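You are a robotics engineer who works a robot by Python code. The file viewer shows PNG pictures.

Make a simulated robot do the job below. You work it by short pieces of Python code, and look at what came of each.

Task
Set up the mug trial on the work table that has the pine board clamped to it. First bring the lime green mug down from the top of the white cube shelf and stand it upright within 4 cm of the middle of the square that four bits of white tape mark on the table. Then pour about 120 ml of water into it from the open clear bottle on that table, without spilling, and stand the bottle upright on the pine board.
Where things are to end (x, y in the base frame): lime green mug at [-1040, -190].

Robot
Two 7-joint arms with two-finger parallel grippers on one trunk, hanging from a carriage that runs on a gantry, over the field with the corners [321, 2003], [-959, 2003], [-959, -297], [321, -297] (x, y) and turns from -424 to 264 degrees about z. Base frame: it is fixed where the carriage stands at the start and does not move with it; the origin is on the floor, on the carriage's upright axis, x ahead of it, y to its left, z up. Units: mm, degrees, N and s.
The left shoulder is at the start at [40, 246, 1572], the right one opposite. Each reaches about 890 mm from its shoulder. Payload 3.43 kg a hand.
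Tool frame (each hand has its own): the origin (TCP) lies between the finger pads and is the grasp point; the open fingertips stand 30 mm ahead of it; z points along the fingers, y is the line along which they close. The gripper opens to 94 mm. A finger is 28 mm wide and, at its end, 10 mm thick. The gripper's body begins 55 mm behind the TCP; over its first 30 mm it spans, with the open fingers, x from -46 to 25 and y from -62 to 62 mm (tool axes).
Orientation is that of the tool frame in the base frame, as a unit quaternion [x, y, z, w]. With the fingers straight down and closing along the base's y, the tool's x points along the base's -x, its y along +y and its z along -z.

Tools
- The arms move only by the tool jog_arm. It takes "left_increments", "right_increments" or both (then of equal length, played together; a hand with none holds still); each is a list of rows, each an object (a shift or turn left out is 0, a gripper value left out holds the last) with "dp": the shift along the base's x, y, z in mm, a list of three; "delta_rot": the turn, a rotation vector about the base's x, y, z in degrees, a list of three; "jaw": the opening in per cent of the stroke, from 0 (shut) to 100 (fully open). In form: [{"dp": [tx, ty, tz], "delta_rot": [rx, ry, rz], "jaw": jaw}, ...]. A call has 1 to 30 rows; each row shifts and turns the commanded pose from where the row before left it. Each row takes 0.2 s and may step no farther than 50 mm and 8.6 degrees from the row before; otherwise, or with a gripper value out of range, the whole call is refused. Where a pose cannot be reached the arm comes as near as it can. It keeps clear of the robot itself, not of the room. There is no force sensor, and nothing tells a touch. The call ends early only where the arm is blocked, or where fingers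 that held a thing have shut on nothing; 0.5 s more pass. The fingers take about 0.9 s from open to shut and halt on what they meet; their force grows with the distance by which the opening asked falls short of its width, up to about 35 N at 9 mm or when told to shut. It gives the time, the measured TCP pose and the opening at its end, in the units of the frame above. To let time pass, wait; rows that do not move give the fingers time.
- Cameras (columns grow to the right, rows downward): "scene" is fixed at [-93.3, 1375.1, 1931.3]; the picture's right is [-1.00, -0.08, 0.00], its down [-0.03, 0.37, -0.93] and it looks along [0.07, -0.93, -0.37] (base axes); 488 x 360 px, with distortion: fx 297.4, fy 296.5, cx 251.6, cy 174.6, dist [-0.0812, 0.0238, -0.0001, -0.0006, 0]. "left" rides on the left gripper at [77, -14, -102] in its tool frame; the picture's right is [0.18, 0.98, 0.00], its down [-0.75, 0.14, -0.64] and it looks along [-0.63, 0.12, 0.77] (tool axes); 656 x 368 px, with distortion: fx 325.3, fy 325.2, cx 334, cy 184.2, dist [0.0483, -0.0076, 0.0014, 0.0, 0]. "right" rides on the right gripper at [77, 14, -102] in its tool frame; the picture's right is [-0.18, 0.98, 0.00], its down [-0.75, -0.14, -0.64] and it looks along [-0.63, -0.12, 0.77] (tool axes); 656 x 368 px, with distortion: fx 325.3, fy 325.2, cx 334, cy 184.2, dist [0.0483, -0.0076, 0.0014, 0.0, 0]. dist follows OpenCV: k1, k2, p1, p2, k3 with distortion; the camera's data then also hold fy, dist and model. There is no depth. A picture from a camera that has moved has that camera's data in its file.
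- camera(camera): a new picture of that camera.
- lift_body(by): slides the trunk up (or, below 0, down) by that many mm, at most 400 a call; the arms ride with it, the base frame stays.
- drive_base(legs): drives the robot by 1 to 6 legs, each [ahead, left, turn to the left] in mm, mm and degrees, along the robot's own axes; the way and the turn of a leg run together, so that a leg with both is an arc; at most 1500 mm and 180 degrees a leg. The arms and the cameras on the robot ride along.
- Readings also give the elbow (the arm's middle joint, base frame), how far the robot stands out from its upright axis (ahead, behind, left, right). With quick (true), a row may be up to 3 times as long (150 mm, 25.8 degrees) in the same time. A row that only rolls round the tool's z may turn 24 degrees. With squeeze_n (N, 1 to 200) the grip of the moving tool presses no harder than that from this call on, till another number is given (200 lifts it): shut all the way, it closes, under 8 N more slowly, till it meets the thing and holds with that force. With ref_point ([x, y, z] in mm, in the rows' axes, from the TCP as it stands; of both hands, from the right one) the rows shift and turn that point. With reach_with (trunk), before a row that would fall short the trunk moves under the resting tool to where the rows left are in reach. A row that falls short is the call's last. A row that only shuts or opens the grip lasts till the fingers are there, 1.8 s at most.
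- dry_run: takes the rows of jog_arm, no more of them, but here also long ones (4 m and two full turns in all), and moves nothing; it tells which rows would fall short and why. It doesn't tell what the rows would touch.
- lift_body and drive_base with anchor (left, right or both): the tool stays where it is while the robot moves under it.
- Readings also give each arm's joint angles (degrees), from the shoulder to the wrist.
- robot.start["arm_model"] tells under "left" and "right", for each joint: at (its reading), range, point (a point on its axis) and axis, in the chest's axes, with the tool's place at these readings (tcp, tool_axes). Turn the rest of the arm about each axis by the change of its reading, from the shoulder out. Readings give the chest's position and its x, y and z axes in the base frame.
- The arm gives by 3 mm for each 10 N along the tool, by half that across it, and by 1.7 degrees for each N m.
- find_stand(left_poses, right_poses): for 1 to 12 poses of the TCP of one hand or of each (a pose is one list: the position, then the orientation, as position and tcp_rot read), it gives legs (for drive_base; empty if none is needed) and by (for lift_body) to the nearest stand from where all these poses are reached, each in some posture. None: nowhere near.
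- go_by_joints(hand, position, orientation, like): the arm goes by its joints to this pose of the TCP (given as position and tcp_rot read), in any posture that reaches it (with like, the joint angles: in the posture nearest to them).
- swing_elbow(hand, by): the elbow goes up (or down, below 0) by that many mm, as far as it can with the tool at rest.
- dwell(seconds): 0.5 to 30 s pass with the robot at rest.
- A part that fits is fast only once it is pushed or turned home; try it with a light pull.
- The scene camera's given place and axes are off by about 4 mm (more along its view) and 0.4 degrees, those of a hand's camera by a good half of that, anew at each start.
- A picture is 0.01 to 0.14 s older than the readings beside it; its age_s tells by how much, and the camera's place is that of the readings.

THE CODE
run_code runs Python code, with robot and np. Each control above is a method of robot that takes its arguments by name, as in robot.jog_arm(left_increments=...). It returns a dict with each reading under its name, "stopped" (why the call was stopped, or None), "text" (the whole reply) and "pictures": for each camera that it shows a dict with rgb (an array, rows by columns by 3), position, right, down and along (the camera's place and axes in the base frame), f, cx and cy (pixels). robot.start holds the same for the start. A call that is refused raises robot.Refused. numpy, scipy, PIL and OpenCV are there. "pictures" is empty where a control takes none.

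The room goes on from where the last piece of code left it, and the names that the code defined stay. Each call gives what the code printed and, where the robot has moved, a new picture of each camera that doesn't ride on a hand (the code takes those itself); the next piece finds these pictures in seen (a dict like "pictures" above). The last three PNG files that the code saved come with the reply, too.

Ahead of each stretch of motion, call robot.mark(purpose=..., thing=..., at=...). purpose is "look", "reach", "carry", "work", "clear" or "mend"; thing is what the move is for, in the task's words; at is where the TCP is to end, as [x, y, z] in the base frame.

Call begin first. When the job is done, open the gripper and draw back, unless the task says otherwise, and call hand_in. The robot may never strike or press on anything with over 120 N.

Request:
begin()

```text
The code runs in /workdir/runs/start0.
time_s: 0.0
left_position: [389.0, -46.0, 1792.2]
left_tcp_rot: [-0.001, 1.0, 0.0, 0.001]
left_finger_gap: 93.9
left_joint angles: [165.0, -5.0, -139.8, 65.6, 31.7, 101.3, -108.7]
left_elbow: [153.1, 195.6, 1892.9]
right_position: [199.3, -251.5, 1000.4]
right_tcp_rot: [0.0, 1.0, -0.001, 0.0]
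right_finger_gap: 93.7
right_joint angles: [-31.0, 17.7, 0.1, 114.6, -64.0, -73.1, 72.2]
right_elbow: [-96.5, -348.1, 1279.2]
trunk travel left (down, up): [-725.0, 56.0]
robot x, y, heading: [0.8, 0.5, 0.1]
stands out: [438.0, 167.0, 310.0, 414.0]
chest position: [0.9, 0.3, 1570.5]
chest axes: [[1.0, 0.0, 0.0], [0.0, 1.0, 0.0], [0.0, 0.0, 1.0]]
at 0 s; pictures: scene
```

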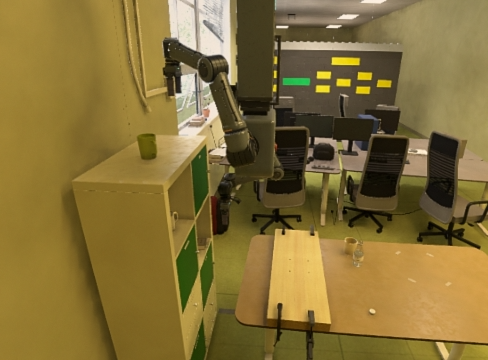

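```python
import cv2, json
from PIL import Image
s=robot.start
for k,v in s.items():
    if k not in('pictures',): print(k, v)
P={}
for c in ['scene','left','right']:
    r=robot.camera(camera=c)
    P[c]=r['pictures'][c]
    print({k:v for k,v in P[c].items() if k!='rgb'})
def save(p,name,sc=2,crop=None):
    a=p['rgb'] if isinstance(p,dict) else p
    a=np.asarray(a).astype(np.uint8)
    if crop: a=a[crop[1]:crop[3],crop[0]:crop[2]]
    a=cv2.resize(a,None,fx=sc,fy=sc,interpolation=cv2.INTER_CUBIC)
    Image.fromarray(a).save(name)
save(P['scene'],'s.png',3);save(P['left'],'l.png');save(P['right'],'r.png')
```

```text
stopped None
text time_s: 0.0
left_position: [389.0, -46.0, 1792.2]
left_tcp_rot: [-0.001, 1.0, 0.0, 0.001]
left_finger_gap: 93.9
left_joint angles: [165.0, -5.0, -139.8, 65.6, 31.7, 101.3, -108.7]
left_elbow: [153.1, 195.6, 1892.9]
right_position: [199.3, -251.5, 1000.4]
right_tcp_rot: [0.0, 1.0, -0.001, 0.0]
right_finger_gap: 93.7
right_joint angles: [-31.0, 17.7, 0.1, 114.6, -64.0, -73.1, 72.2]
right_elbow: [-96.5, -348.1, 1279.2]
trunk travel left (down, up): [-725.0, 56.0]
robot x, y, heading: [0.8, 0.5, 0.1]
stands out: [438.0, 167.0, 310.0, 414.0]
chest position: [0.9, 0.3, 1570.5]
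chest axes: [[1.0, 0.0, 0.0], [0.0, 1.0, 0.0], [0.0, 0.0, 1.0]]
time_s 0.0
left_position [389.0, -46.0, 1792.2]
left_tcp_rot [-0.001, 1.0, 0.0, 0.001]
left_finger_gap 93.9
left_joint angles [165.0, -5.0, -139.8, 65.6, 31.7, 101.3, -108.7]
left_elbow [153.1, 195.6, 1892.9]
right_position [199.3, -251.5, 1000.4]
right_tcp_rot [0.0, 1.0, -0.001, 0.0]
right_finger_gap 93.7
right_joint angles [-31.0, 17.7, 0.1, 114.6, -64.0, -73.1, 72.2]
right_elbow [-96.5, -348.1, 1279.2]
trunk travel left (down, up) [-725.0, 56.0]
robot x, y, heading [0.8, 0.5, 0.1]
stands out [438.0, 167.0, 310.0, 414.0]
chest position [0.9, 0.3, 1570.5]
chest axes [[1.0, 0.0, 0.0], [0.0, 1.0, 0.0], [0.0, 0.0, 1.0]]
arm_model {'left': {'at': [164.98, -5.02, -139.81, 65.6, 31.72, 101.3, -108.68], 'range': [[-66.0, 170.0], [-23.0, 147.0], [-147.0, 147.0], [2.0, 144.0], [-84.0, 84.0], [-115.0, 115.0], [-172.0, 172.0]], 'point': [[40.0, 173.2, 0.0], [40.0, 246.2, 0.0], [66.2, 237.3, 97.8], [150.1, 196.4, 318.1], [364.7, 26.3, 396.2], [389.2, -46.3, 411.5], [389.3, -46.3, 356.5]], 'axis': [[0.0, -1.0, 0.0], [-0.9658, 0.0, 0.2592], [-0.2582, 0.0876, -0.9621], [0.6406, 0.761, -0.1027], [0.0637, -0.1859, -0.9805], [0.9473, 0.3205, 0.0008], [-0.0009, 0.0003, 1.0]], 'slides': [False, False, False, False, False, False, False], 'tcp': [389.4, -46.4, 221.5], 'tool_axes': [[-1.0, -0.0002, -0.0009], [-0.0002, 1.0, -0.0003], [0.0009, -0.0003, -1.0]]}, 'right': {'at': [-30.98, 17.71, 0.07, 114.59, -63.96, -73.09, 72.22], 'range': [[-66.0, 170.0], [-23.0, 147.0], [-147.0, 147.0], [2.0, 144.0], [-84.0, 84.0], [-115.0, 115.0], [-172.0, 172.0]], 'point': [[40.0, -173.2, 0.0], [40.0, -246.2, 0.0], [-9.8, -277.1, -83.0], [-99.3, -349.3, -292.8], [176.4, -322.4, -358.9], [199.2, -251.2, -381.6], [199.2, -251.3, -436.6]], 'axis':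 [[0.0, -1.0, 0.0], [-0.8574, 0.0, 0.5147], [-0.4903, -0.3043, -0.8167], [0.1555, -0.9526, 0.2615], [-0.089, -0.2772, -0.9567], [0.9522, -0.3055, -0.0001], [-0.0001, -0.0003, -1.0]], 'slides': [False, False, False, False, False, False, False], 'tcp': [199.2, -251.3, -571.6], 'tool_axes': [[-1.0, 0.0001, 0.0001], [0.0001, 1.0, -0.0003], [-0.0001, -0.0003, -1.0]]}}
{'position': array([ -93.3, 1375.1, 1931.3]), 'right': array([-0.9969, -0.0789,  0.    ]), 'down': array([-0.029 ,  0.3664, -0.93  ]), 'along': array([ 0.0733, -0.9271, -0.3675]), 'f': 297.4, 'cx': 251.6, 'cy': 174.6, 'fy': 296.5, 'dist': array([-0.0812,  0.0238, -0.0001, -0.0006,  0.    ]), 'model': 'radial', 'age_s': 0.061}
{'position': array([ 312.5,  -59.4, 1894.6]), 'right': array([-1.848e-01,  9.828e-01,  2.000e-04]), 'down': array([0.7526, 0.1413, 0.6431]), 'along': array([ 0.6321,  0.1191, -0.7657]), 'f': 325.3, 'cx': 334.0, 'cy': 184.2, 'fy': 325.2, 'dist': array([ 0.0483, -0.0076,  0.0014,  0.    ,  0.    ]), 'model': 'radial', 'age_s': 0.023}
{'position': array([ 121.1, -236.1, 1100.8]), 'right': array([ 1.847e-01,  9.828e-01, -2.000e-04]), 'down': array([ 0.7531, -0.1414,  0.6425]), 'along': array([ 0.6315, -0.1188, -0.7663]), 'f': 325.3, 'cx': 334.0, 'cy': 184.2, 'fy': 325.2, 'dist': array([ 0.0483, -0.0076,  0.0014,  0.    ,  0.    ]), 'model': 'radial', 'age_s': 0.026}
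at 0 s; pictures: s.png, l.png, r.png
```

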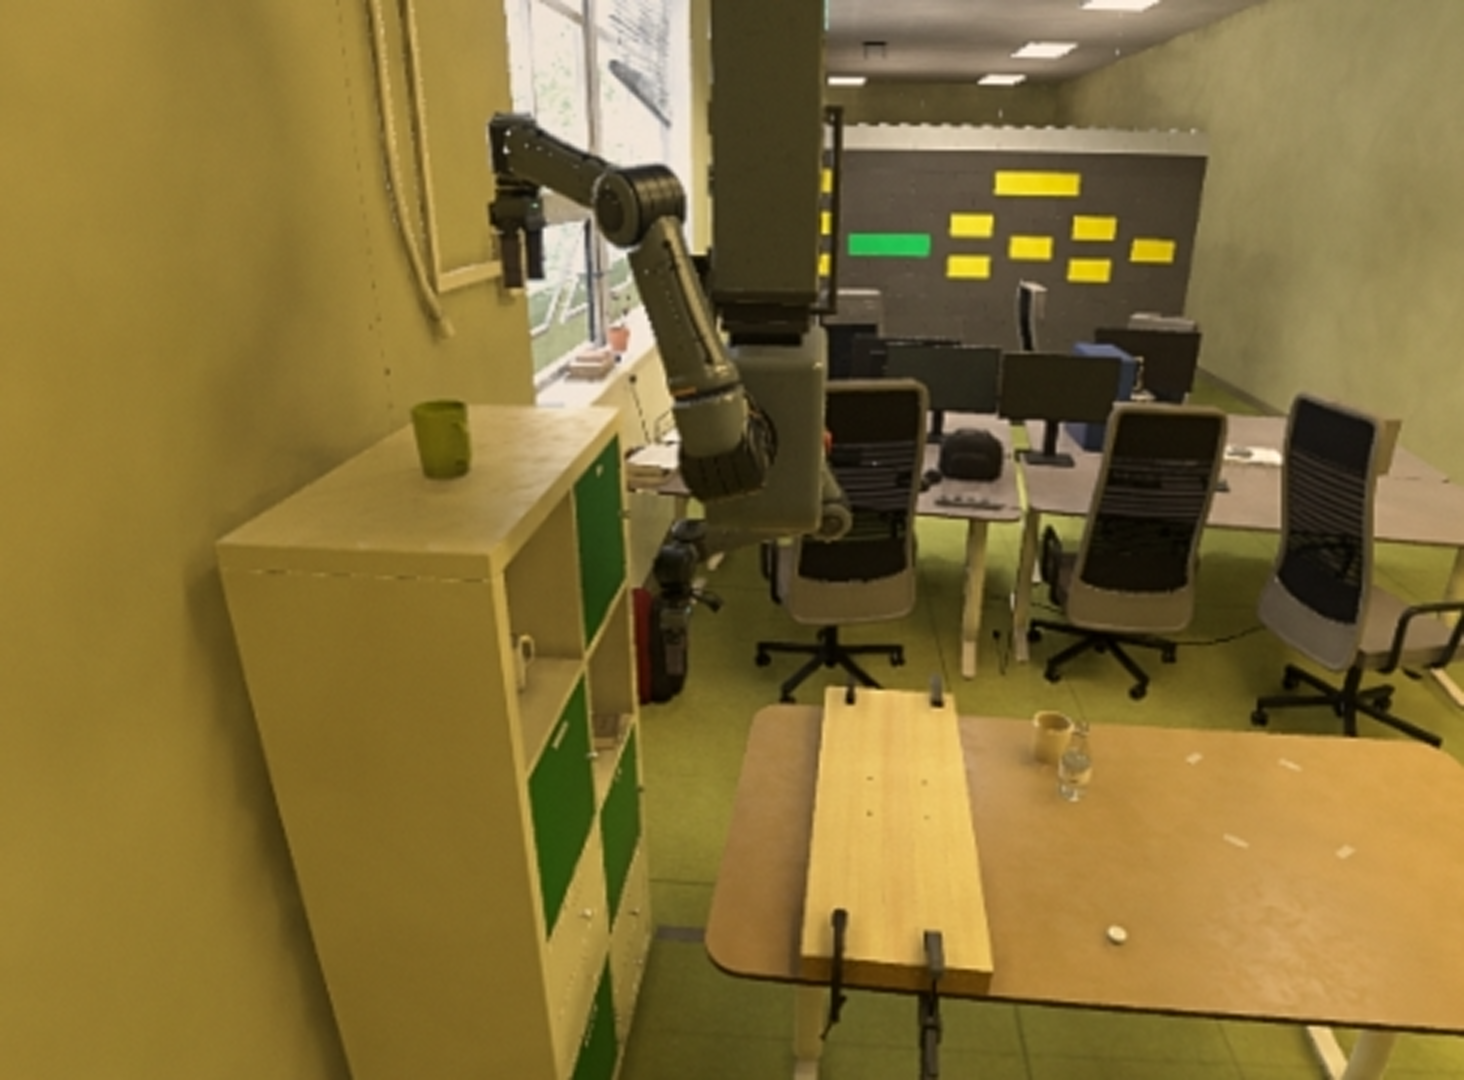

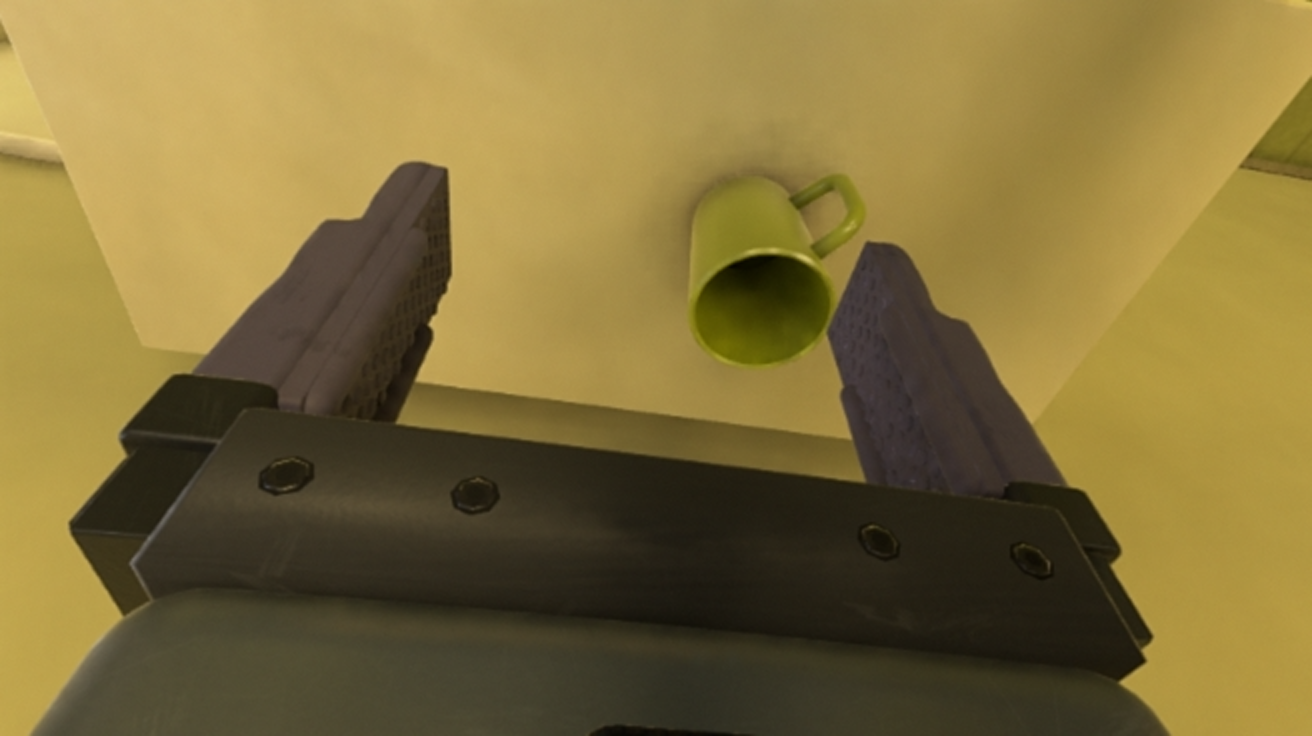

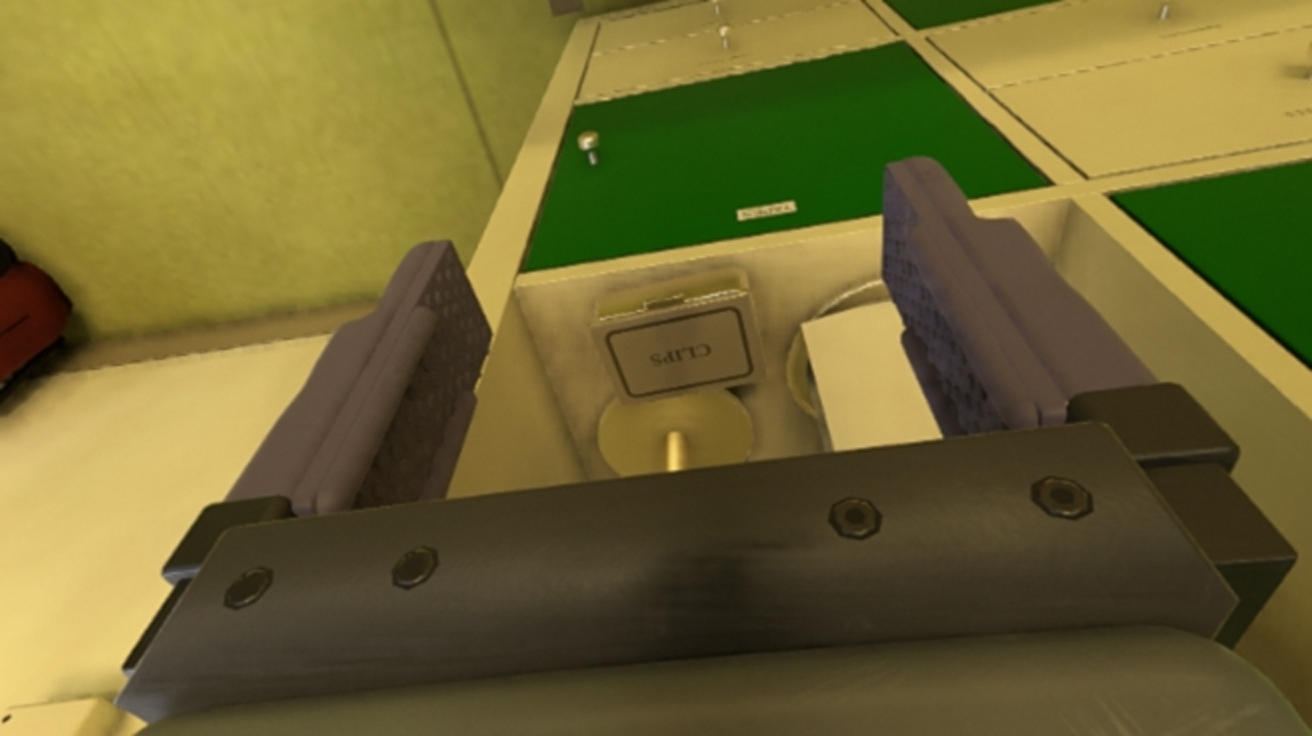

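```python
from scipy.spatial.transform import Rotation as Rot
from scipy.optimize import least_squares
np.set_printoptions(precision=2,suppress=True,linewidth=160)
def KD(p): return np.array([[p['f'],0,p['cx']],[0,p.get('fy',p['f']),p['cy']],[0,0,1.]]),np.array(p['dist'],float)
def Rc(p):
    M=np.array([p['right'],p['down'],p['along']],float)
    u,_,vt=np.linalg.svd(M); return u@vt
def ray(p,uv):
    K,D=KD(p)
    n=cv2.undistortPoints(np.array([[uv]],float),K,D)[0,0]
    d=Rc(p).T@np.array([n[0],n[1],1]); return np.array(p['position'],float),d/np.linalg.norm(d)
def atz(p,uv,z):
    o,d=ray(p,uv); return o+d*(z-o[2])/d[2]
def proj(p,X):
    K,D=KD(p); X=np.atleast_2d(np.array(X,float))
    Xc=(X-np.array(p['position']))@Rc(p).T
    return cv2.projectPoints(Xc,np.zeros(3),np.zeros(3),K,D)[0][:,0]
def tri(obs):
    A=np.zeros((3,3));b=np.zeros(3)
    for p,uv in obs:
        o,d=ray(p,uv);M=np.eye(3)-np.outer(d,d);A+=M;b+=M@o
    X=np.linalg.solve(A,b)
    return X,[np.linalg.norm(np.cross(X-ray(p,uv)[0],ray(p,uv)[1])) for p,uv in obs]
def zoom(p,name,crop,sc,pts=None,grid=10,gain=1):
    a=np.asarray(p['rgb']).astype(np.float32)[crop[1]:crop[3],crop[0]:crop[2]]
    a=np.clip(cv2.resize(a,None,fx=sc,fy=sc,interpolation=cv2.INTER_CUBIC)*gain,0,255).astype(np.uint8).copy()
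    if grid:
        for u in range((crop[0]//grid+1)*grid,crop[2],grid):
            x=int((u-crop[0]+.5)*sc); cv2.line(a,(x,0),(x,8),(255,255,255),1); cv2.putText(a,str(u),(x-12,20),0,0.38,(255,255,255),1)
        for v in range((crop[1]//grid+1)*grid,crop[3],grid):
            y=int((v-crop[1]+.5)*sc); cv2.line(a,(0,y),(8,y),(255,255,255),1); cv2.putText(a,str(v),(10,y+4),0,0.38,(255,255,255),1)
    if pts is not None:
        for u,v in pts:
            cv2.circle(a,(int((u-crop[0]+.5)*sc),int((v-crop[1]+.5)*sc)),1,(255,0,0),-1)
    Image.fromarray(a).save(name)
zoom(P['scene'],'a.png',(120,120,180,175),16)
zoom(P['left'],'b.png',(330,70,450,200),8)
zoom(P['scene'],'c.png',(330,225,385,280),16)
```

```text
at 0 s; pictures: a.png, b.png, c.png
```

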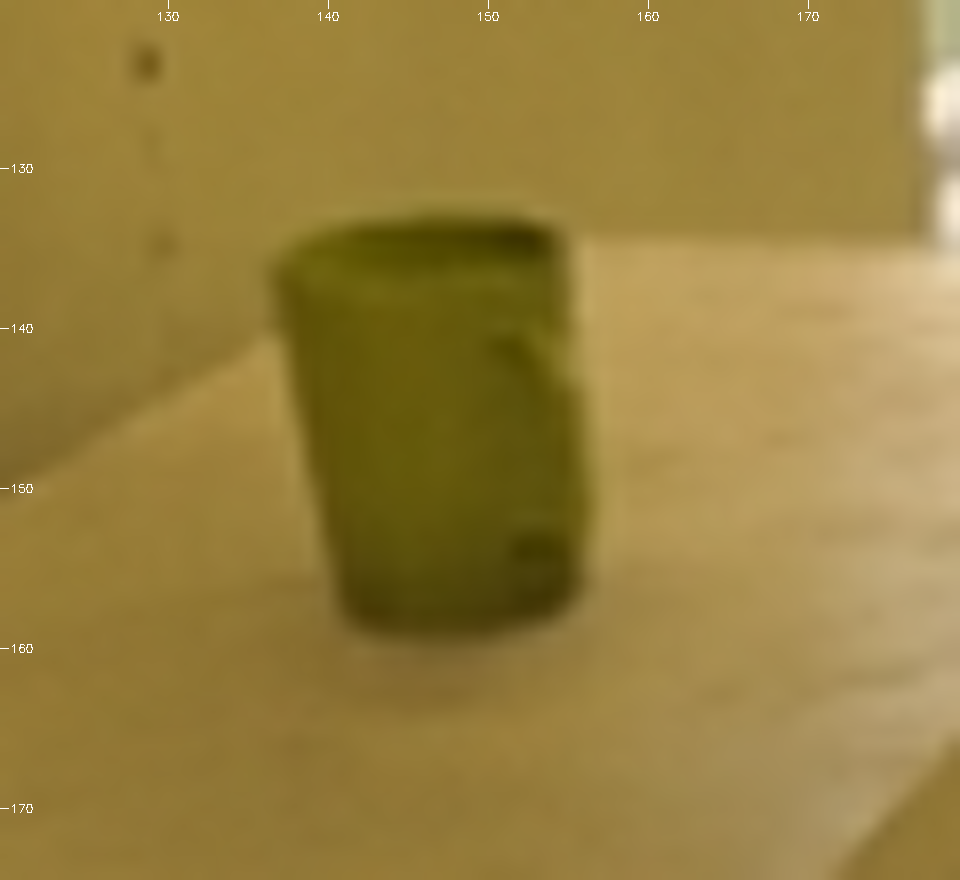

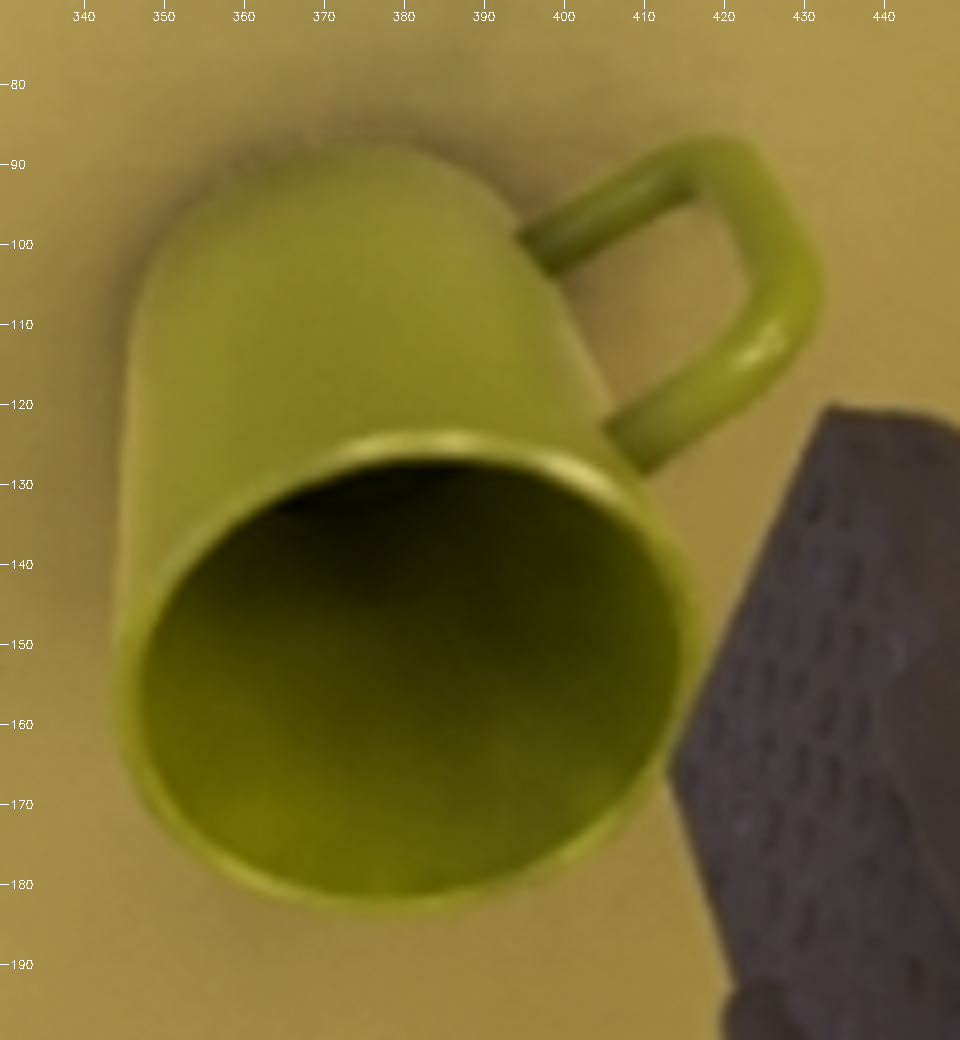

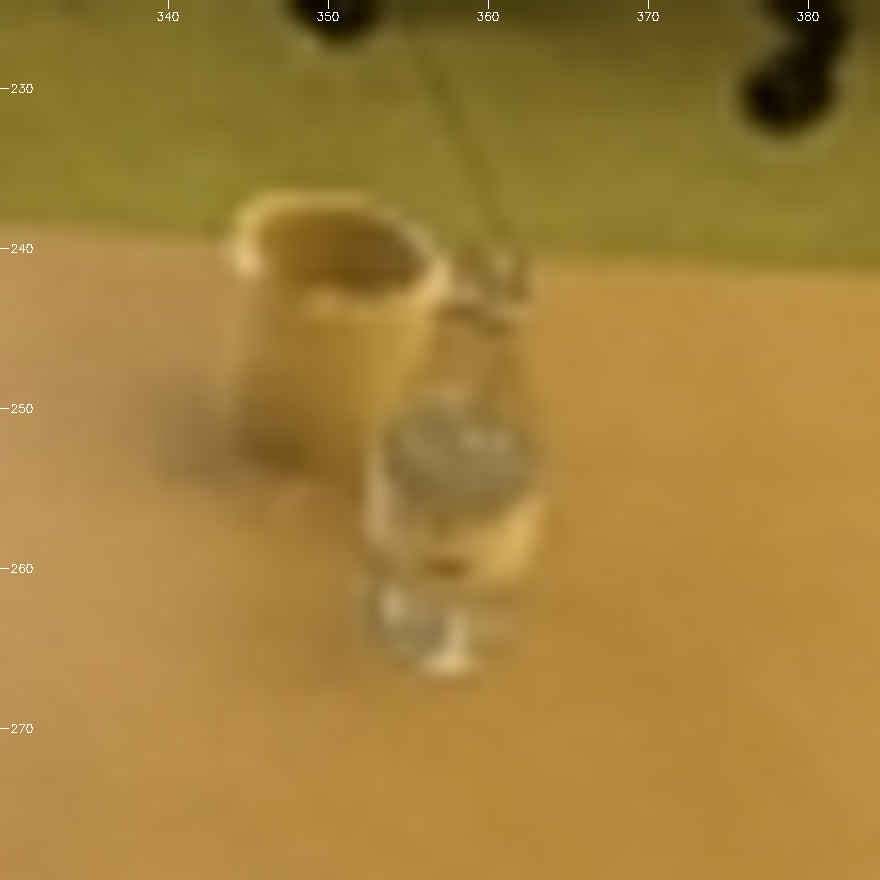

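```python
S=P['scene'];L=P['left']
X,e=tri([(S,(145.8,135.5)),(L,(380.5,153.5))]);print('rim',X,e)
def px(x,y,crop,sc): return (crop[0]+x/sc-.5,crop[1]+y/sc-.5)
cr=(330,70)
rim=[px(x,y,cr,8) for x,y in [(113,700),(150,570),(250,485),(420,430),(560,450),(660,520),(703,630),(610,840),(500,897),(380,916),(250,893),(150,810)]]
def circ(pts):
    pts=np.array(pts)[:,:2];A=np.c_[2*pts,np.ones(len(pts))];s=np.linalg.lstsq(A,(pts**2).sum(1),rcond=None)[0]
    r=np.sqrt(s[2]+s[0]**2+s[1]**2);return s[:2],r,np.std(np.linalg.norm(pts-s[:2],axis=1))
for z in [X[2]-10,X[2],X[2]+10]: print(z,circ([atz(L,u,z) for u in rim]))
bot=[px(x,y,cr,8) for x,y in [(135,310),(170,235),(250,170),(350,142),(440,160),(505,212)]]
for z in [1460,1470,1480,1490,1500]: print(z,circ([atz(L,u,z) for u in bot]), atz(S,(147.5,159.3),z))
# shelf corners
for z in [1470,1480,1490]:
    print(z,[atz(S,(u/3-.33,v/3-.33),z) for u,v in [(218,543),(492,555),(618,407)]])
    print(' L',[atz(L,(u/2,v/2),z) for u,v in [(141,345),(1038,418),(1245,165),(420,381),(850,438),(1308,5),(0,15)]])
for z in [700,720,740,760]:
    T=np.array([atz(S,(u/3-.33,v/3-.33),z) for u,v in [(1193,758),(1290,765),(1345,852),(1236,840)]]);print(z,T.mean(0),T[:,:2].tolist())
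```

```text
rim [ 518.74   34.8  1584.36] [np.float64(4.741862456576612), np.float64(4.741862456576573)]
1574.3629691263711 (array([523.12,  36.8 ]), np.float64(44.12896992628839), np.float64(0.3336394306905428))
1584.3629691263711 (array([516.54,  33.8 ]), np.float64(42.750960337400244), np.float64(0.32322091569930145))
1594.3629691263711 (array([509.97,  30.79]), np.float64(41.372950748500195), np.float64(0.3128024007080701))
1460 (array([524.91,  36.76]), np.float64(37.45352156958778), np.float64(0.2192656762136306)) [ 537.49   18.72 1460.  ]
1470 (array([520.02,  34.55]), np.float64(36.59172862045885), np.float64(0.21422044666429543)) [ 524.1   47.5 1470. ]
1480 (array([515.13,  32.33]), np.float64(35.72993567132381), np.float64(0.20917521711492315)) [ 510.72   76.28 1480.  ]
1490 (array([510.24,  30.12]), np.float64(34.868142722197256), np.float64(0.2041299875655617)) [ 497.34  105.06 1490.  ]
1500 (array([505.36,  27.91]), np.float64(34.00634977306719), np.float64(0.1990847580161825)) [ 483.95  133.84 1500.  ]
1470 [array([ 728.88,  337.78, 1470.  ]), array([ 332.99,  345.73, 1470.  ]), array([ 344.58, -446.64, 1470.  ])]
 L [array([ 716.53, -415.18, 1470.  ]), array([ 658.5 ,  343.18, 1470.  ]), array([ 420.81,  346.8 , 1470.  ]), array([ 716.12, -200.45, 1470.  ]), array([ 714.84,  188.93, 1470.  ]), array([ 333.3 ,  310.96, 1470.  ]), array([ 475.01, -413.72, 1470.  ])]
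1480 [array([ 711.06,  360.27, 1480.  ]), array([ 323.75,  368.05, 1480.  ]), array([ 335.09, -407.15, 1480.  ])]
 L [array([ 707.02, -406.8 , 1480.  ]), array([ 650.36,  333.7 , 1480.  ]), array([ 418.26,  337.24, 1480.  ]), array([ 706.61, -197.13, 1480.  ]), array([ 705.36,  183.08, 1480.  ]), array([ 332.81,  302.24, 1480.  ]), array([ 471.18, -405.38, 1480.  ])]
1490 [array([ 693.24,  382.75, 1490.  ]), array([ 314.51,  390.36, 1490.  ]), array([ 325.6 , -367.66, 1490.  ])]
 L [array([ 697.5 , -398.42, 1490.  ]), array([ 642.21,  324.22, 1490.  ]), array([ 415.7 ,  327.67, 1490.  ]), array([ 697.11, -193.81, 1490.  ]), array([ 695.89,  177.23, 1490.  ]), array([ 332.32,  293.51, 1490.  ]), array([ 467.36, -397.03, 1490.  ])]
700 [-1060.99  -207.28   700.  ] [[-961.5604636716654, -356.18673028131934], [-1177.6119314951723, -339.5610752215571], [-1156.0861633116358, -53.225978382878566], [-948.6943114029742, -80.15792515309613]]
720 [-1045.27  -181.58   720.  ] [[-947.457313120676, -328.0654482171378], [-1159.9994579875759, -311.7098435928467], [-1138.8233327534997, -30.025686360091413], [-934.8001457016345, -56.52017764797006]]
740 [-1029.55  -155.88   740.  ] [[-933.3541625696864, -299.94416615295677], [-1142.3869844799797, -283.85861196413634], [-1121.560502195364, -6.825394337304715], [-920.905980000295, -32.88243014284376]]
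760 [-1013.83  -130.18   760.  ] [[-919.251012018697, -271.8228840887755], [-1124.7745109723833, -256.007380335426], [-1104.2976716372282, 16.374897685482438], [-907.0118142989553, -9.24468263771746]]
at 0 s; pictures: none, as the robot has not moved
```

```python
C=np.array([519,35.])
for uv,zs in [(px(630,450,cr,8),[1555,1560,1565]),(px(540,255,cr,8),[1490,1495,1500]),(px(790,310,cr,8),[1545,1550,1555]),(px(715,160,cr,8),[1500,1510,1520])]:
    for z in zs:
        d=atz(L,uv,z)[:2]-C; print(z,np.linalg.norm(d).round(1),np.degrees(np.arctan2(d[1],d[0])).round(1),end=' | ')
    print()
zt=715
f3=lambda u,v:(u/3-.33,v/3-.33)
print('bottle',atz(S,(357,263.5),zt),'cream',atz(S,(349,251),zt),'cap',atz(S,f3(1116,936),zt))
print('table',[atz(S,f3(*u),zt) for u in [(760,707),(707,960),(1430,742),(1460,1025)]])
print('board',[atz(S,f3(*u),zt+40) for u in [(826,687),(952,692),(992,970),(803,957)]],atz(S,f3(990,992),zt))
b=atz(S,(357,263.5),zt)
for h in [100,120,140,160,180,200]: print(h,proj(S,b+[0,0,h]))
AM=robot.start['arm_model']
def fk(h,q,allp=False):
    m=AM[h];R=np.eye(3);t=np.zeros(3);pts=[]
    for i in range(7):
        a=np.array(m['axis'][i]);a=a/np.linalg.norm(a);p=np.array(m['point'][i])
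        pts.append(R@p+t)
        Ri=Rot.from_rotvec(a*np.radians(q[i]-m['at'][i])).as_matrix()
        t=R@(p-Ri@p)+t;R=R@Ri
    T=R@np.array(m['tcp'])+t;A=R@np.array(m['tool_axes']).T
    return (T,A,np.array(pts)) if allp else (T,A)
for h in ['left','right']:
    print(fk(h,[0,0,0,0,0,0,0],True)); print(fk(h,[0,0,0,90,0,0,0],True))
```

```text
1555 41.7 138.1 | 1560 42.6 142.2 | 1565 43.6 146.1 | 
1490 38.6 140.8 | 1495 39.4 144.5 | 1500 40.4 148.0 | 
1545 70.0 138.2 | 1550 70.4 140.6 | 1555 70.9 143.0 | 
1500 70.0 141.4 | 1510 71.0 145.6 | 1520 72.3 149.6 | 
bottle [-644.58 -200.52  715.  ] cream [-622.22 -333.03  715.  ] cap [-626.56  196.36  715.  ]
table [array([  43.05, -480.11,  715.  ]), array([ 73.91, 292.51, 715.  ]), array([-1547.49,  -424.06,   715.  ]), array([-1122.7 ,   356.58,   715.  ])]
board [array([-116.71, -520.1 ,  755.  ]), array([-424.35, -518.81,  755.  ]), array([-389.08,  316.58,  755.  ]), array([-86.11, 309.88, 755.  ])] [-389.08  325.1   715.  ]
100 [[359.28 250.59]]
120 [[359.74 247.94]]
140 [[360.21 245.27]]
160 [[360.67 242.57]]
180 [[361.14 239.85]]
200 [[361.62 237.1 ]]
(array([  39.98,  246.02, -890.  ]), array([[-1.,  0., -0.],
       [ 0.,  1., -0.],
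       [ 0., -0., -1.]]), array([[  40.  ,  173.2 ,    0.  ],
       [  40.  ,  246.2 ,    0.  ],
       [  40.04,  246.19, -101.64],
       [  71.35,  246.16, -338.84],
       [  40.  ,  246.1 , -621.87],
       [  40.04,  246.14, -700.  ],
       [  40.03,  246.09, -755.  ]]))
(array([ 622.51,  246.1 , -370.2 ]), array([[-0., -0.,  1.],
       [-0.,  1.,  0.],
       [-1., -0., -0.]]), array([[  40.  ,  173.2 ,    0.  ],
       [  40.  ,  246.2 ,    0.  ],
       [  40.04,  246.19, -101.64],
       [  71.35,  246.16, -338.84],
       [ 354.37,  246.14, -370.18],
       [ 432.51,  246.19, -370.14],
       [ 487.51,  246.14, -370.15]]))
(array([  40.03, -246.17, -890.  ]), array([[-1., -0., -0.],
       [-0.,  1., -0.],
       [ 0., -0., -1.]]), array([[  40.  , -173.2 ,    0.  ],
       [  40.  , -246.2 ,    0.  ],
       [  40.03, -246.19, -101.61],
       [  71.29, -246.2 , -338.8 ],
       [  40.05, -246.17, -621.87],
       [  40.1 , -246.14, -700.  ],
       [  40.02, -246.18, -755.  ]]))
(array([ 622.49, -246.17, -370.06]), array([[-0.,  0.,  1.],
       [-0.,  1., -0.],
       [-1., -0., -0.]]), array([[  40.  , -173.2 ,    0.  ],
       [  40.  , -246.2 ,    0.  ],
       [  40.03, -246.19, -101.61],
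       [  71.29, -246.2 , -338.8 ],
       [ 354.36, -246.18, -370.04],
       [ 432.49, -246.14, -369.99],
       [ 487.49, -246.19, -370.07]]))
at 0 s; pictures: none, as the robot has not moved
```

```python
last=dict(robot.start)
def pose(h,r=None):
    r=r or last
    return np.array(r[h+'_position'],float),Rot.from_quat(r[h+'_tcp_rot'])
def show(r):
    global last
    last=r; print(r['text']); print('stopped',r['stopped'])
def ease(n):
    t=np.linspace(0,1,n+1); return t*t*(3-2*t)
def rows_from(ps,Rs,jaw=None):
    rows=[]
    for i in range(1,len(ps)):
        d={'dp':[float(x) for x in ps[i]-ps[i-1]],'delta_rot':[float(x) for x in np.degrees((Rs[i]*Rs[i-1].inv()).as_rotvec())]}
        if jaw is not None: d['jaw']=float(jaw if np.isscalar(jaw) else jaw[i-1])
        rows.append(d)
    return rows
def bez(ctrl,s):
    c=[np.array(x,float) for x in ctrl]
    while len(c)>1: c=[c[i]*(1-s)+c[i+1]*s for i in range(len(c)-1)]
    return c[0]
def path(h,p1,R1=None,n=8,via=(),jaw=None,start=None):
    p0,R0=start or pose(h)
    rv=(R1*R0.inv()).as_rotvec() if R1 is not None else np.zeros(3)
    ss=ease(n)
    return rows_from([bez([p0,*via,p1],s) for s in ss],[Rot.from_rotvec(rv*s)*R0 for s in ss],jaw)
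DOWN=Rot.from_quat([0,1,0,0])
rows=path('left',[519,35,1650],DOWN,8,via=[[519,35,1730]])
r=robot.dry_run(left_increments=rows+[{'dp':[0,0,-90]},{'dp':[0,0,50]},{'dp':[-150,100,0]}]);print(r['text'])
```

```text
left hand would fall short: row 6, 7, 8, 9, 10, 11 (row 6: joint 3, 5 at its end (1 is at the shoulder); short by 6.0 mm and 0.0 degrees; another posture of the arm reaches the last pose; with reach_with the robot looks for a place from which the rows are in reach)
at 0 s; pictures: scene
```

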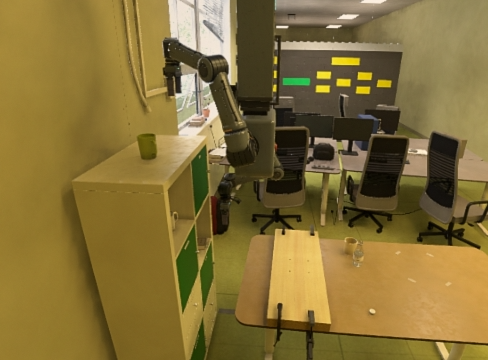

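```python
Z={}
for h in AM:
    T,A,pts=fk(h,[0]*7,True)
    ax=[]
    for i in range(7):
        q=np.zeros(7);q[i]=10
        ax.append(np.round(Rot.from_matrix(fk(h,q)[1]@A.T).as_rotvec()/np.radians(10)))
    Z[h]=(T,np.round(A),pts,np.array(ax));print(h,ax)
LO=np.array(AM['left']['range'])[:,0];HI=np.array(AM['left']['range'])[:,1]
def rod(a,t):
    K=np.array([[0,-a[2],a[1]],[a[2],0,-a[0]],[-a[1],a[0],0]]);return np.eye(3)+np.sin(t)*K+(1-np.cos(t))*K@K
def fkj(h,q):
    T0,A0,P0,X0=Z[h];R=np.eye(3);t=np.zeros(3);pts=[];axs=[]
    for i in range(7):
        pts.append(R@P0[i]+t);axs.append(R@X0[i])
        Ri=rod(X0[i],np.radians(q[i]));t=R@(P0[i]-Ri@P0[i])+t;R=R@Ri
    T=R@T0+t;pts=np.array(pts);axs=np.array(axs)
    J=np.vstack([np.cross(axs,T-pts).T,300*axs.T])*np.pi/180
    return T,R@A0,pts,J
def ik(h,p,A,q0,it=60,fix=None):
    q=np.array(q0,float)
    for k in range(it):
        T,B,pts,J=fkj(h,q)
        e=np.r_[p-T,300*Rot.from_matrix(A@B.T).as_rotvec()]
        if np.linalg.norm(e)<.2: break
        if fix is not None: J[:,fix]=0
        for _ in range(3):
            dq=J.T@np.linalg.solve(J@J.T+.05*np.eye(6),e)
            bad=((q<=LO)&(dq<0))|((q>=HI)&(dq>0))
            if not bad.any():break
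            J[:,bad]=0
        dq*=min(1,20/max(abs(dq).max(),1e-9));q=np.clip(q+dq,LO,HI)
    return q,np.linalg.norm(e),pts
rng=np.random.default_rng(0)
def tochest(p,R,base):
    Rz=Rot.from_euler('z',base[3],degrees=True)
    return Rz.inv().apply(np.array(p,float)-np.array(base[:3])),(Rz.inv()*R).as_matrix()
def sols(h,p,R,base,n=60,pr=True):
    pc,A=tochest(p,R,base);out=[]
    for i in range(n):
        q,e,pts=ik(h,pc,A,rng.uniform(LO,HI))
        if e<.5 and all(abs(q-o[0]).max()>12 for o in out): out.append((q,pts[3]))
    out.sort(key=lambda o:o[0][2])
    if pr:
        for q,e in out: print('  ',q.round(0),'elbow',e.round(0),'margin',np.minimum(q-LO,HI-q).min().round(0))
    return out
B0=[0.9,0.3,1570.5,0]
for p in [[389,-46,1792],[519,35,1650],[519,35,1560]]:
    print(p);sols('left',p,DOWN,B0)
print(robot.find_stand(left_poses=[[519,35,1650,0,1,0,0],[519,35,1560,0,1,0,0]])['text'])
```

```text
left [array([-0., -1.,  0.]), array([ 1., -0., -0.]), array([0., 0., 1.]), array([-0., -1.,  0.]), array([ 1., -0., -0.]), array([-0., -1.,  0.]), array([0., 0., 1.])]
right [array([ 0., -1., -0.]), array([-1.,  0., -0.]), array([ 0., -0., -1.]), array([-0., -1.,  0.]), array([-1.,  0., -0.]), array([-0., -1.,  0.]), array([-0., -0., -1.])]
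[389, -46, 1792]
   [ 168.   -6. -141.   68.   16.   99. -125.] elbow [131. 190. 323.] margin 2.0
   [ 163.   -4. -138.   64.   39.  103. -100.] elbow [161. 200. 315.] margin 7.0
   [ 159.   -3. -135.   61.   49.  107.  -88.] elbow [183. 204. 306.] margin 8.0
   [ 152.   -2. -126.   58.   59.  115.  -72.] elbow [215. 208. 289.] margin 0.0
[519, 35, 1650]
   [ 155.   -8. -147.   72.  -42.   80.  172.] elbow [205. 180. 291.] margin 0.0
   [ 147.  -13. -142.   58.  -83.   79.  136.] elbow [238. 154. 261.] margin 1.0
[519, 35, 1560]
   [ 134.    2. -117.   72.  -84.   49.  151.] elbow [294. 233. 227.] margin 0.0
legs: [[75.0, 0.0, 0.0]]
by: 0.0
at 0 s; pictures: scene
```

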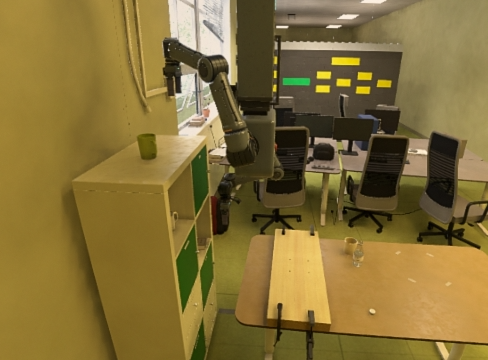

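```python
def tool(phi,beta,up=True):
    f,b=np.radians([phi,beta]);z=np.array([np.cos(f)*np.cos(b),np.sin(f)*np.cos(b),-np.sin(b)])
    x=np.array([np.cos(f)*np.sin(b),np.sin(f)*np.sin(b),np.cos(b)])*(1 if up else -1)
    return Rot.from_matrix(np.c_[x,np.cross(z,x),z])
def dirv(a): return np.array([np.cos(np.radians(a)),np.sin(np.radians(a)),0])
def tiltR(pd,th): return Rot.from_rotvec(dirv(pd+90)*np.radians(th))
def brief(h,p,R,B,lab):
    o=sols(h,p,R,B,40,False);print(lab,len(o))
    if o:
        b=max(o,key=lambda o:np.minimum(o[0]-LO,HI-o[0]).min())
        for q,e in [o[0],b,o[-1]]: print('    ',q.round(0),'elbow',e.round(0),'m',np.minimum(q-LO,HI-q).min().round(0))
for phi,be in [(-40,45),(-60,45),(-60,60),(-40,60)]:
    brief('left',[519,35,1555],tool(phi,be),B0,f'mug {phi} {be}')
B1=[-830,330,1200,-90]
for phi in [-120,-150]: brief('left',[-1040,-190,800],tool(phi,45),B1,f'place {phi}')
for phi in [-100,-130]: brief('left',[-645,-200,775],tool(phi,12),B1,f'bottle {phi}')
for phi in [-100,-130]: brief('left',np.array([-1040,-190,850])-125*dirv(phi-90),tiltR(phi-90,90)*tool(phi,12),B1,f'pour in {phi}')
for phi in [-150,-170]:
  for th in [0,90]: brief('left',np.array([-1040,-190,850])-125*dirv(phi+90),tiltR(phi+90,th)*tool(phi,12),B1,f'pour out {phi} {th}')
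for phi in [-75,-100]: brief('left',[-330,-120,815],tool(phi,12),B1,f'board {phi}')
```

```text
mug -40 45 5
     [ 150.   27. -132.  118.  -27.    6.  -33.] elbow [214. 379. 260.] m 15.0
     [ 130.   36. -106.  116.  -50.    1.  -42.] elbow [268. 421. 182.] m 28.0
     [-66. 143.  95. 115. -65.  -4. -47.] elbow [303. 427. 120.] m 0.0
mug -60 45 7
     [ 153.   25. -145.  113.   -4.   20.  -49.] elbow [206. 372. 269.] m 2.0
     [ 122.   41. -100.  111.  -46.   14.  -66.] elbow [277. 446. 142.] m 33.0
     [-65. 139.  89. 110. -53.  11. -69.] elbow [289. 447. 117.] m 1.0
mug -60 60 4
     [ 152.   19. -140.  105.  -17.   34.  -49.] elbow [215. 335. 278.] m 7.0
     [ 136.   29. -115.  103.  -47.   29.  -62.] elbow [265. 384. 215.] m 32.0
     [106.  29. -72.  97. -83.  11. -76.] elbow [336. 384.  95.] m 1.0
mug -40 60 3
     [ 149.   20. -130.  108.  -35.   25.  -34.] elbow [224. 341. 270.] m 17.0
     [ 140.   25. -116.  106.  -50.   21.  -41.] elbow [257. 366. 233.] m 30.0
     [116.  28. -85. 102. -78.   8. -50.] elbow [319. 380. 141.] m 6.0
place -120 7
     [  93.  -23. -136.   72.  -30.  -27.  -21.] elbow [344.  94.  -9.] m 0.0
     [ 54.  -3. -86.  73. -24. -54. -92.] elbow [ 315.  196. -194.] m 20.0
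     [ 15. -23. -44.  73.  27. -51. 167.] elbow [ 139.   94. -288.] m 0.0
place -150 8
     [  96.  -18. -147.   74.    1.  -11.  -47.] elbow [357. 123.   9.] m 0.0
     [  62.    2.  -90.   72.  -30.  -24. -105.] elbow [ 339.  225. -162.] m 25.0
     [ 16. -23. -24.  73. -20. -57. 166.] elbow [ 154.  103. -287.] m 0.0
bottle -100 7
     [  53.   41. -121.   95.   65.  -36. -121.] elbow [ 247.  448. -179.] m 19.0
     [  18.   42.  -70.   98.   44.  -20. -140.] elbow [ 131.  453. -255.] m 32.0
     [-10. -23.  21. 100. -30. -14. 161.] elbow [  11.  126. -317.] m 0.0
bottle -130 8
     [  66.   46. -134.   90.   51.   -4. -106.] elbow [ 259.  476. -122.] m 13.0
     [  46.   53. -102.   92.   34.    4. -118.] elbow [ 198.  500. -162.] m 45.0
     [  4. -10.  34.  86. -71. -20. 170.] elbow [  88.  206. -334.] m 2.0
pour in -100 9
     [  76.  -14. -147.   75.   45.  -97. -170.] elbow [ 349.  148. -105.] m 0.0
     [  77.  -10. -135.   79.   -2.  -97. -134.] elbow [356. 163. -94.] m 12.0
     [ -0. -23. -37.  76.  40.  12.  76.] elbow [  64.   96. -305.] m 0.0
pour in -130 6
     [  68.    1. -134.   68.   54.  -46.  172.] elbow [ 347.  228. -145.] m 0.0
     [ 44.   8. -92.  71.  44. -19. 138.] elbow [ 274.  263. -246.] m 31.0
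     [  5. -23. -13.  75. -11.  -1.  69.] elbow [ 100.  108. -305.] m 0.0
pour out -150 0 7
     [  85.  -18. -147.   84.   39.  -44.  -79.] elbow [352. 123. -55.] m 0.0
     [  47.    4.  -99.   87.   21.  -23. -131.] elbow [ 284.  238. -237.] m 27.0
     [ -7. -23. -31.  86. -23. -24. 159.] elbow [  30.   99. -307.] m 0.0
pour out -150 90 6
     [  70.  -10. -140.   73.   52.  -17.   -7.] elbow [ 343.  170. -135.] m 7.0
     [ 42.   5. -94.  79.  18.   3. -44.] elbow [ 268.  244. -253.] m 28.0
     [ 11.  -8. -44.  78. -28.   0. -88.] elbow [ 125.  180. -323.] m 15.0
pour out -170 0 5
     [  79.   -1. -137.   88.   37.  -11.  -97.] elbow [368. 220. -86.] m 10.0
     [  54.   13. -100.   90.    6.   -3. -126.] elbow [ 309.  293. -203.] m 36.0
     [  1. -22. -15.  84. -60. -31. 171.] elbow [  76.  113. -311.] m 1.0
pour out -170 90 7
     [  74.   -6. -145.   72.   55.    7.   -1.] elbow [ 355.  196. -118.] m 2.0
     [  54.   10. -104.   78.   13.   23.  -33.] elbow [ 311.  275. -204.] m 33.0
     [  13.  -18.  -14.   66.  -72.  -11. -100.] elbow [ 144.  136. -305.] m 5.0
board -75 13
     [  69.   70. -147.  101.   75.  -38. -104.] elbow [156. 558. -73.] m 0.0
     [ -28.   61.  -19.  106.   42.  -17. -126.] elbow [ -15.  537. -169.] m 38.0
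     [ 160.  112.  147.  105.   49.  -21. -121.] elbow [  15.  553. -144.] m 0.0
board -100 11
     [  72.   77. -147.   93.   63.   -5.  -96.] elbow [122. 572. -55.] m 0.0
     [ -22.   77.  -34.   97.   40.    7. -109.] elbow [ 29. 573. -95.] m 44.0
     [ 157.  103.  147.   97.   40.    7. -109.] elbow [ 29. 573. -95.] m 0.0
at 0 s; pictures: none, as the robot has not moved
```

```python
def ease(n,ramp=4):
    ramp=min(ramp,n/2)
    t=np.arange(n)+.5
    v=np.sin(np.pi/2*np.minimum(1,np.minimum(t,n-t)/ramp))
    return np.r_[0,np.cumsum(v)]/v.sum()
def chk(rows): print('n',len(rows),'max dp',max(np.linalg.norm(r.get('dp',[0])) for r in rows).round(1),'max rot',max(np.linalg.norm(r.get('delta_rot',[0])) for r in rows).round(1))
Rm=tool(-45,55);G=np.array([519,35,1556.]);zm=Rm.apply([0,0,1])
pre=G-100*zm;print(pre)
rows=path('left',pre,Rm,20,via=[G-230*zm]);chk(rows)
r=robot.dry_run(left_increments=rows+[{'dp':list(100*zm)},{'dp':[0,0,60]},{'dp':[-100,50,0]}]);print(r['text']);print(r.keys())
```

```text
[ 478.44   75.56 1637.92]
n 20 max dp 18.5 max rot 8.0
left hand would fall short: row 7, 8, 9, 10, 11, 12, 13, 14, 15, 16, 17, 18, 19, 20, 21, 22, 23 (row 7: joint 3, 5 at its end (1 is at the shoulder); short by 16.0 mm and 8.0 degrees; another posture of the arm reaches the last pose; with reach_with the robot looks for a place from which the rows are in reach)
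dict_keys(['stopped', 'text', 'left hand would fall short', 'pictures'])
at 0 s; pictures: scene
```

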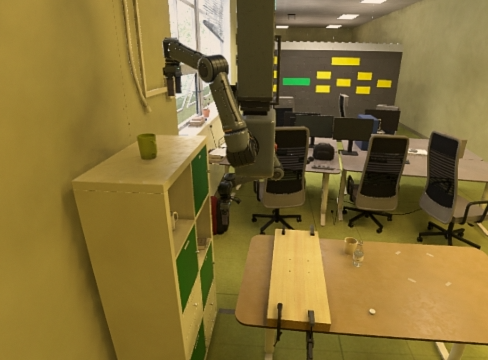

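```python
def curbase(r=None):
    r=r or last
    c=r['chest position'];return [c[0],c[1],c[2],r['robot x, y, heading'][2]]
def jpath(h,q1,n,p1,R1,base=None):
    base=base or curbase();q0=np.array(last[h+'_joint angles']);Rz=Rot.from_euler('z',base[3],degrees=True)
    ss=ease(n);ps=[];Rs=[]
    for s in ss:
        T,A,_,_=fkj(h,q0+(q1-q0)*s);ps.append(Rz.apply(T)+base[:3]);Rs.append(Rz*Rot.from_matrix(A))
    p0,R0=pose(h);e0=p0-ps[0];e1=np.array(p1)-ps[-1];r0=(R0*Rs[0].inv()).as_rotvec();r1=(R1*Rs[-1].inv()).as_rotvec()
    ps=[p+e0*(1-s)+e1*s for p,s in zip(ps,ss)];Rs=[Rot.from_rotvec(r0*(1-s)+r1*s)*R for R,s in zip(Rs,ss)]
    return rows_from(ps,Rs),np.array(ps)
pc,A=tochest(pre,Rm,curbase())
q1,e,pts=ik('left',pc,A,[148,25,-125,105,-35,25,-45]);print(q1,e,pts[3])
rows,ps=jpath('left',q1,21,pre,Rm);chk(rows);print(ps[::2])
r=robot.dry_run(left_increments=rows+[{'dp':list(100*zm)},{'dp':[0,0,60]},{'dp':[-100,50,0]}]);print(r['text'])
```

```text
[ 157.2    33.01 -124.51  112.29  -40.88   31.06  -41.78] 0.14128403030323408 [171.89 409.18 268.02]
n 21 max dp 18.5 max rot 8.4
[[ 389.    -46.   1792.2 ]
 [ 391.51  -47.76 1787.25]
 [ 399.18  -50.69 1776.04]
 [ 410.04  -50.78 1763.79]
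 [ 422.67  -46.64 1750.39]
 [ 436.02  -37.61 1734.99]
 [ 448.94  -23.38 1717.25]
 [ 460.38   -3.92 1697.4 ]
 [ 469.48   20.61 1676.1 ]
 [ 475.67   49.52 1654.6 ]
 [ 478.21   72.22 1639.92]]
every row is in reach
at 0 s; pictures: scene
```

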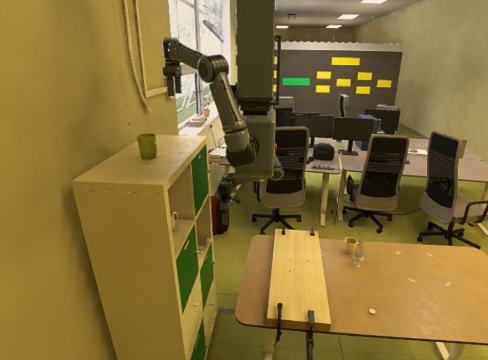

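```python
def cam(c): return robot.camera(camera=c)['pictures'][c]
robot.mark(purpose='reach',thing='lime green mug',at=[519,35,1556])
r=robot.jog_arm(left_increments=rows);show(r);print(r['pictures'].keys())
L1=cam('left');save(L1,'l.png')
```

```text
time_s: 4.6
left_position: [479.5, 76.8, 1639.9]
left_tcp_rot: [0.88, -0.367, 0.277, 0.115]
left_finger_gap: 93.9
left_joint angles: [152.3, 35.1, -117.8, 111.4, -47.8, 29.5, -44.7]
left_elbow: [185.5, 420.5, 1825.2]
right_position: [199.3, -251.5, 1000.3]
right_tcp_rot: [0.0, 1.0, -0.001, 0.0]
right_finger_gap: 93.7
right_joint angles: [-31.0, 17.6, 0.2, 114.6, -64.2, -73.2, 72.3]
right_elbow: [-99.0, -349.5, 1280.2]
left joints allow a turn about the tool's z of: [140.0, -220.0]
trunk travel left (down, up): [-725.0, 56.0]
robot x, y, heading: [0.8, 0.5, 0.1]
stands out: [540.0, 167.0, 496.0, 413.0]
chest position: [0.9, 0.3, 1570.2]
chest axes: [[1.0, 0.0, 0.0], [0.0, 1.0, 0.0], [0.0, 0.0, 1.0]]
stopped None
dict_keys([])
at 5 s; pictures: scene, l.png
```

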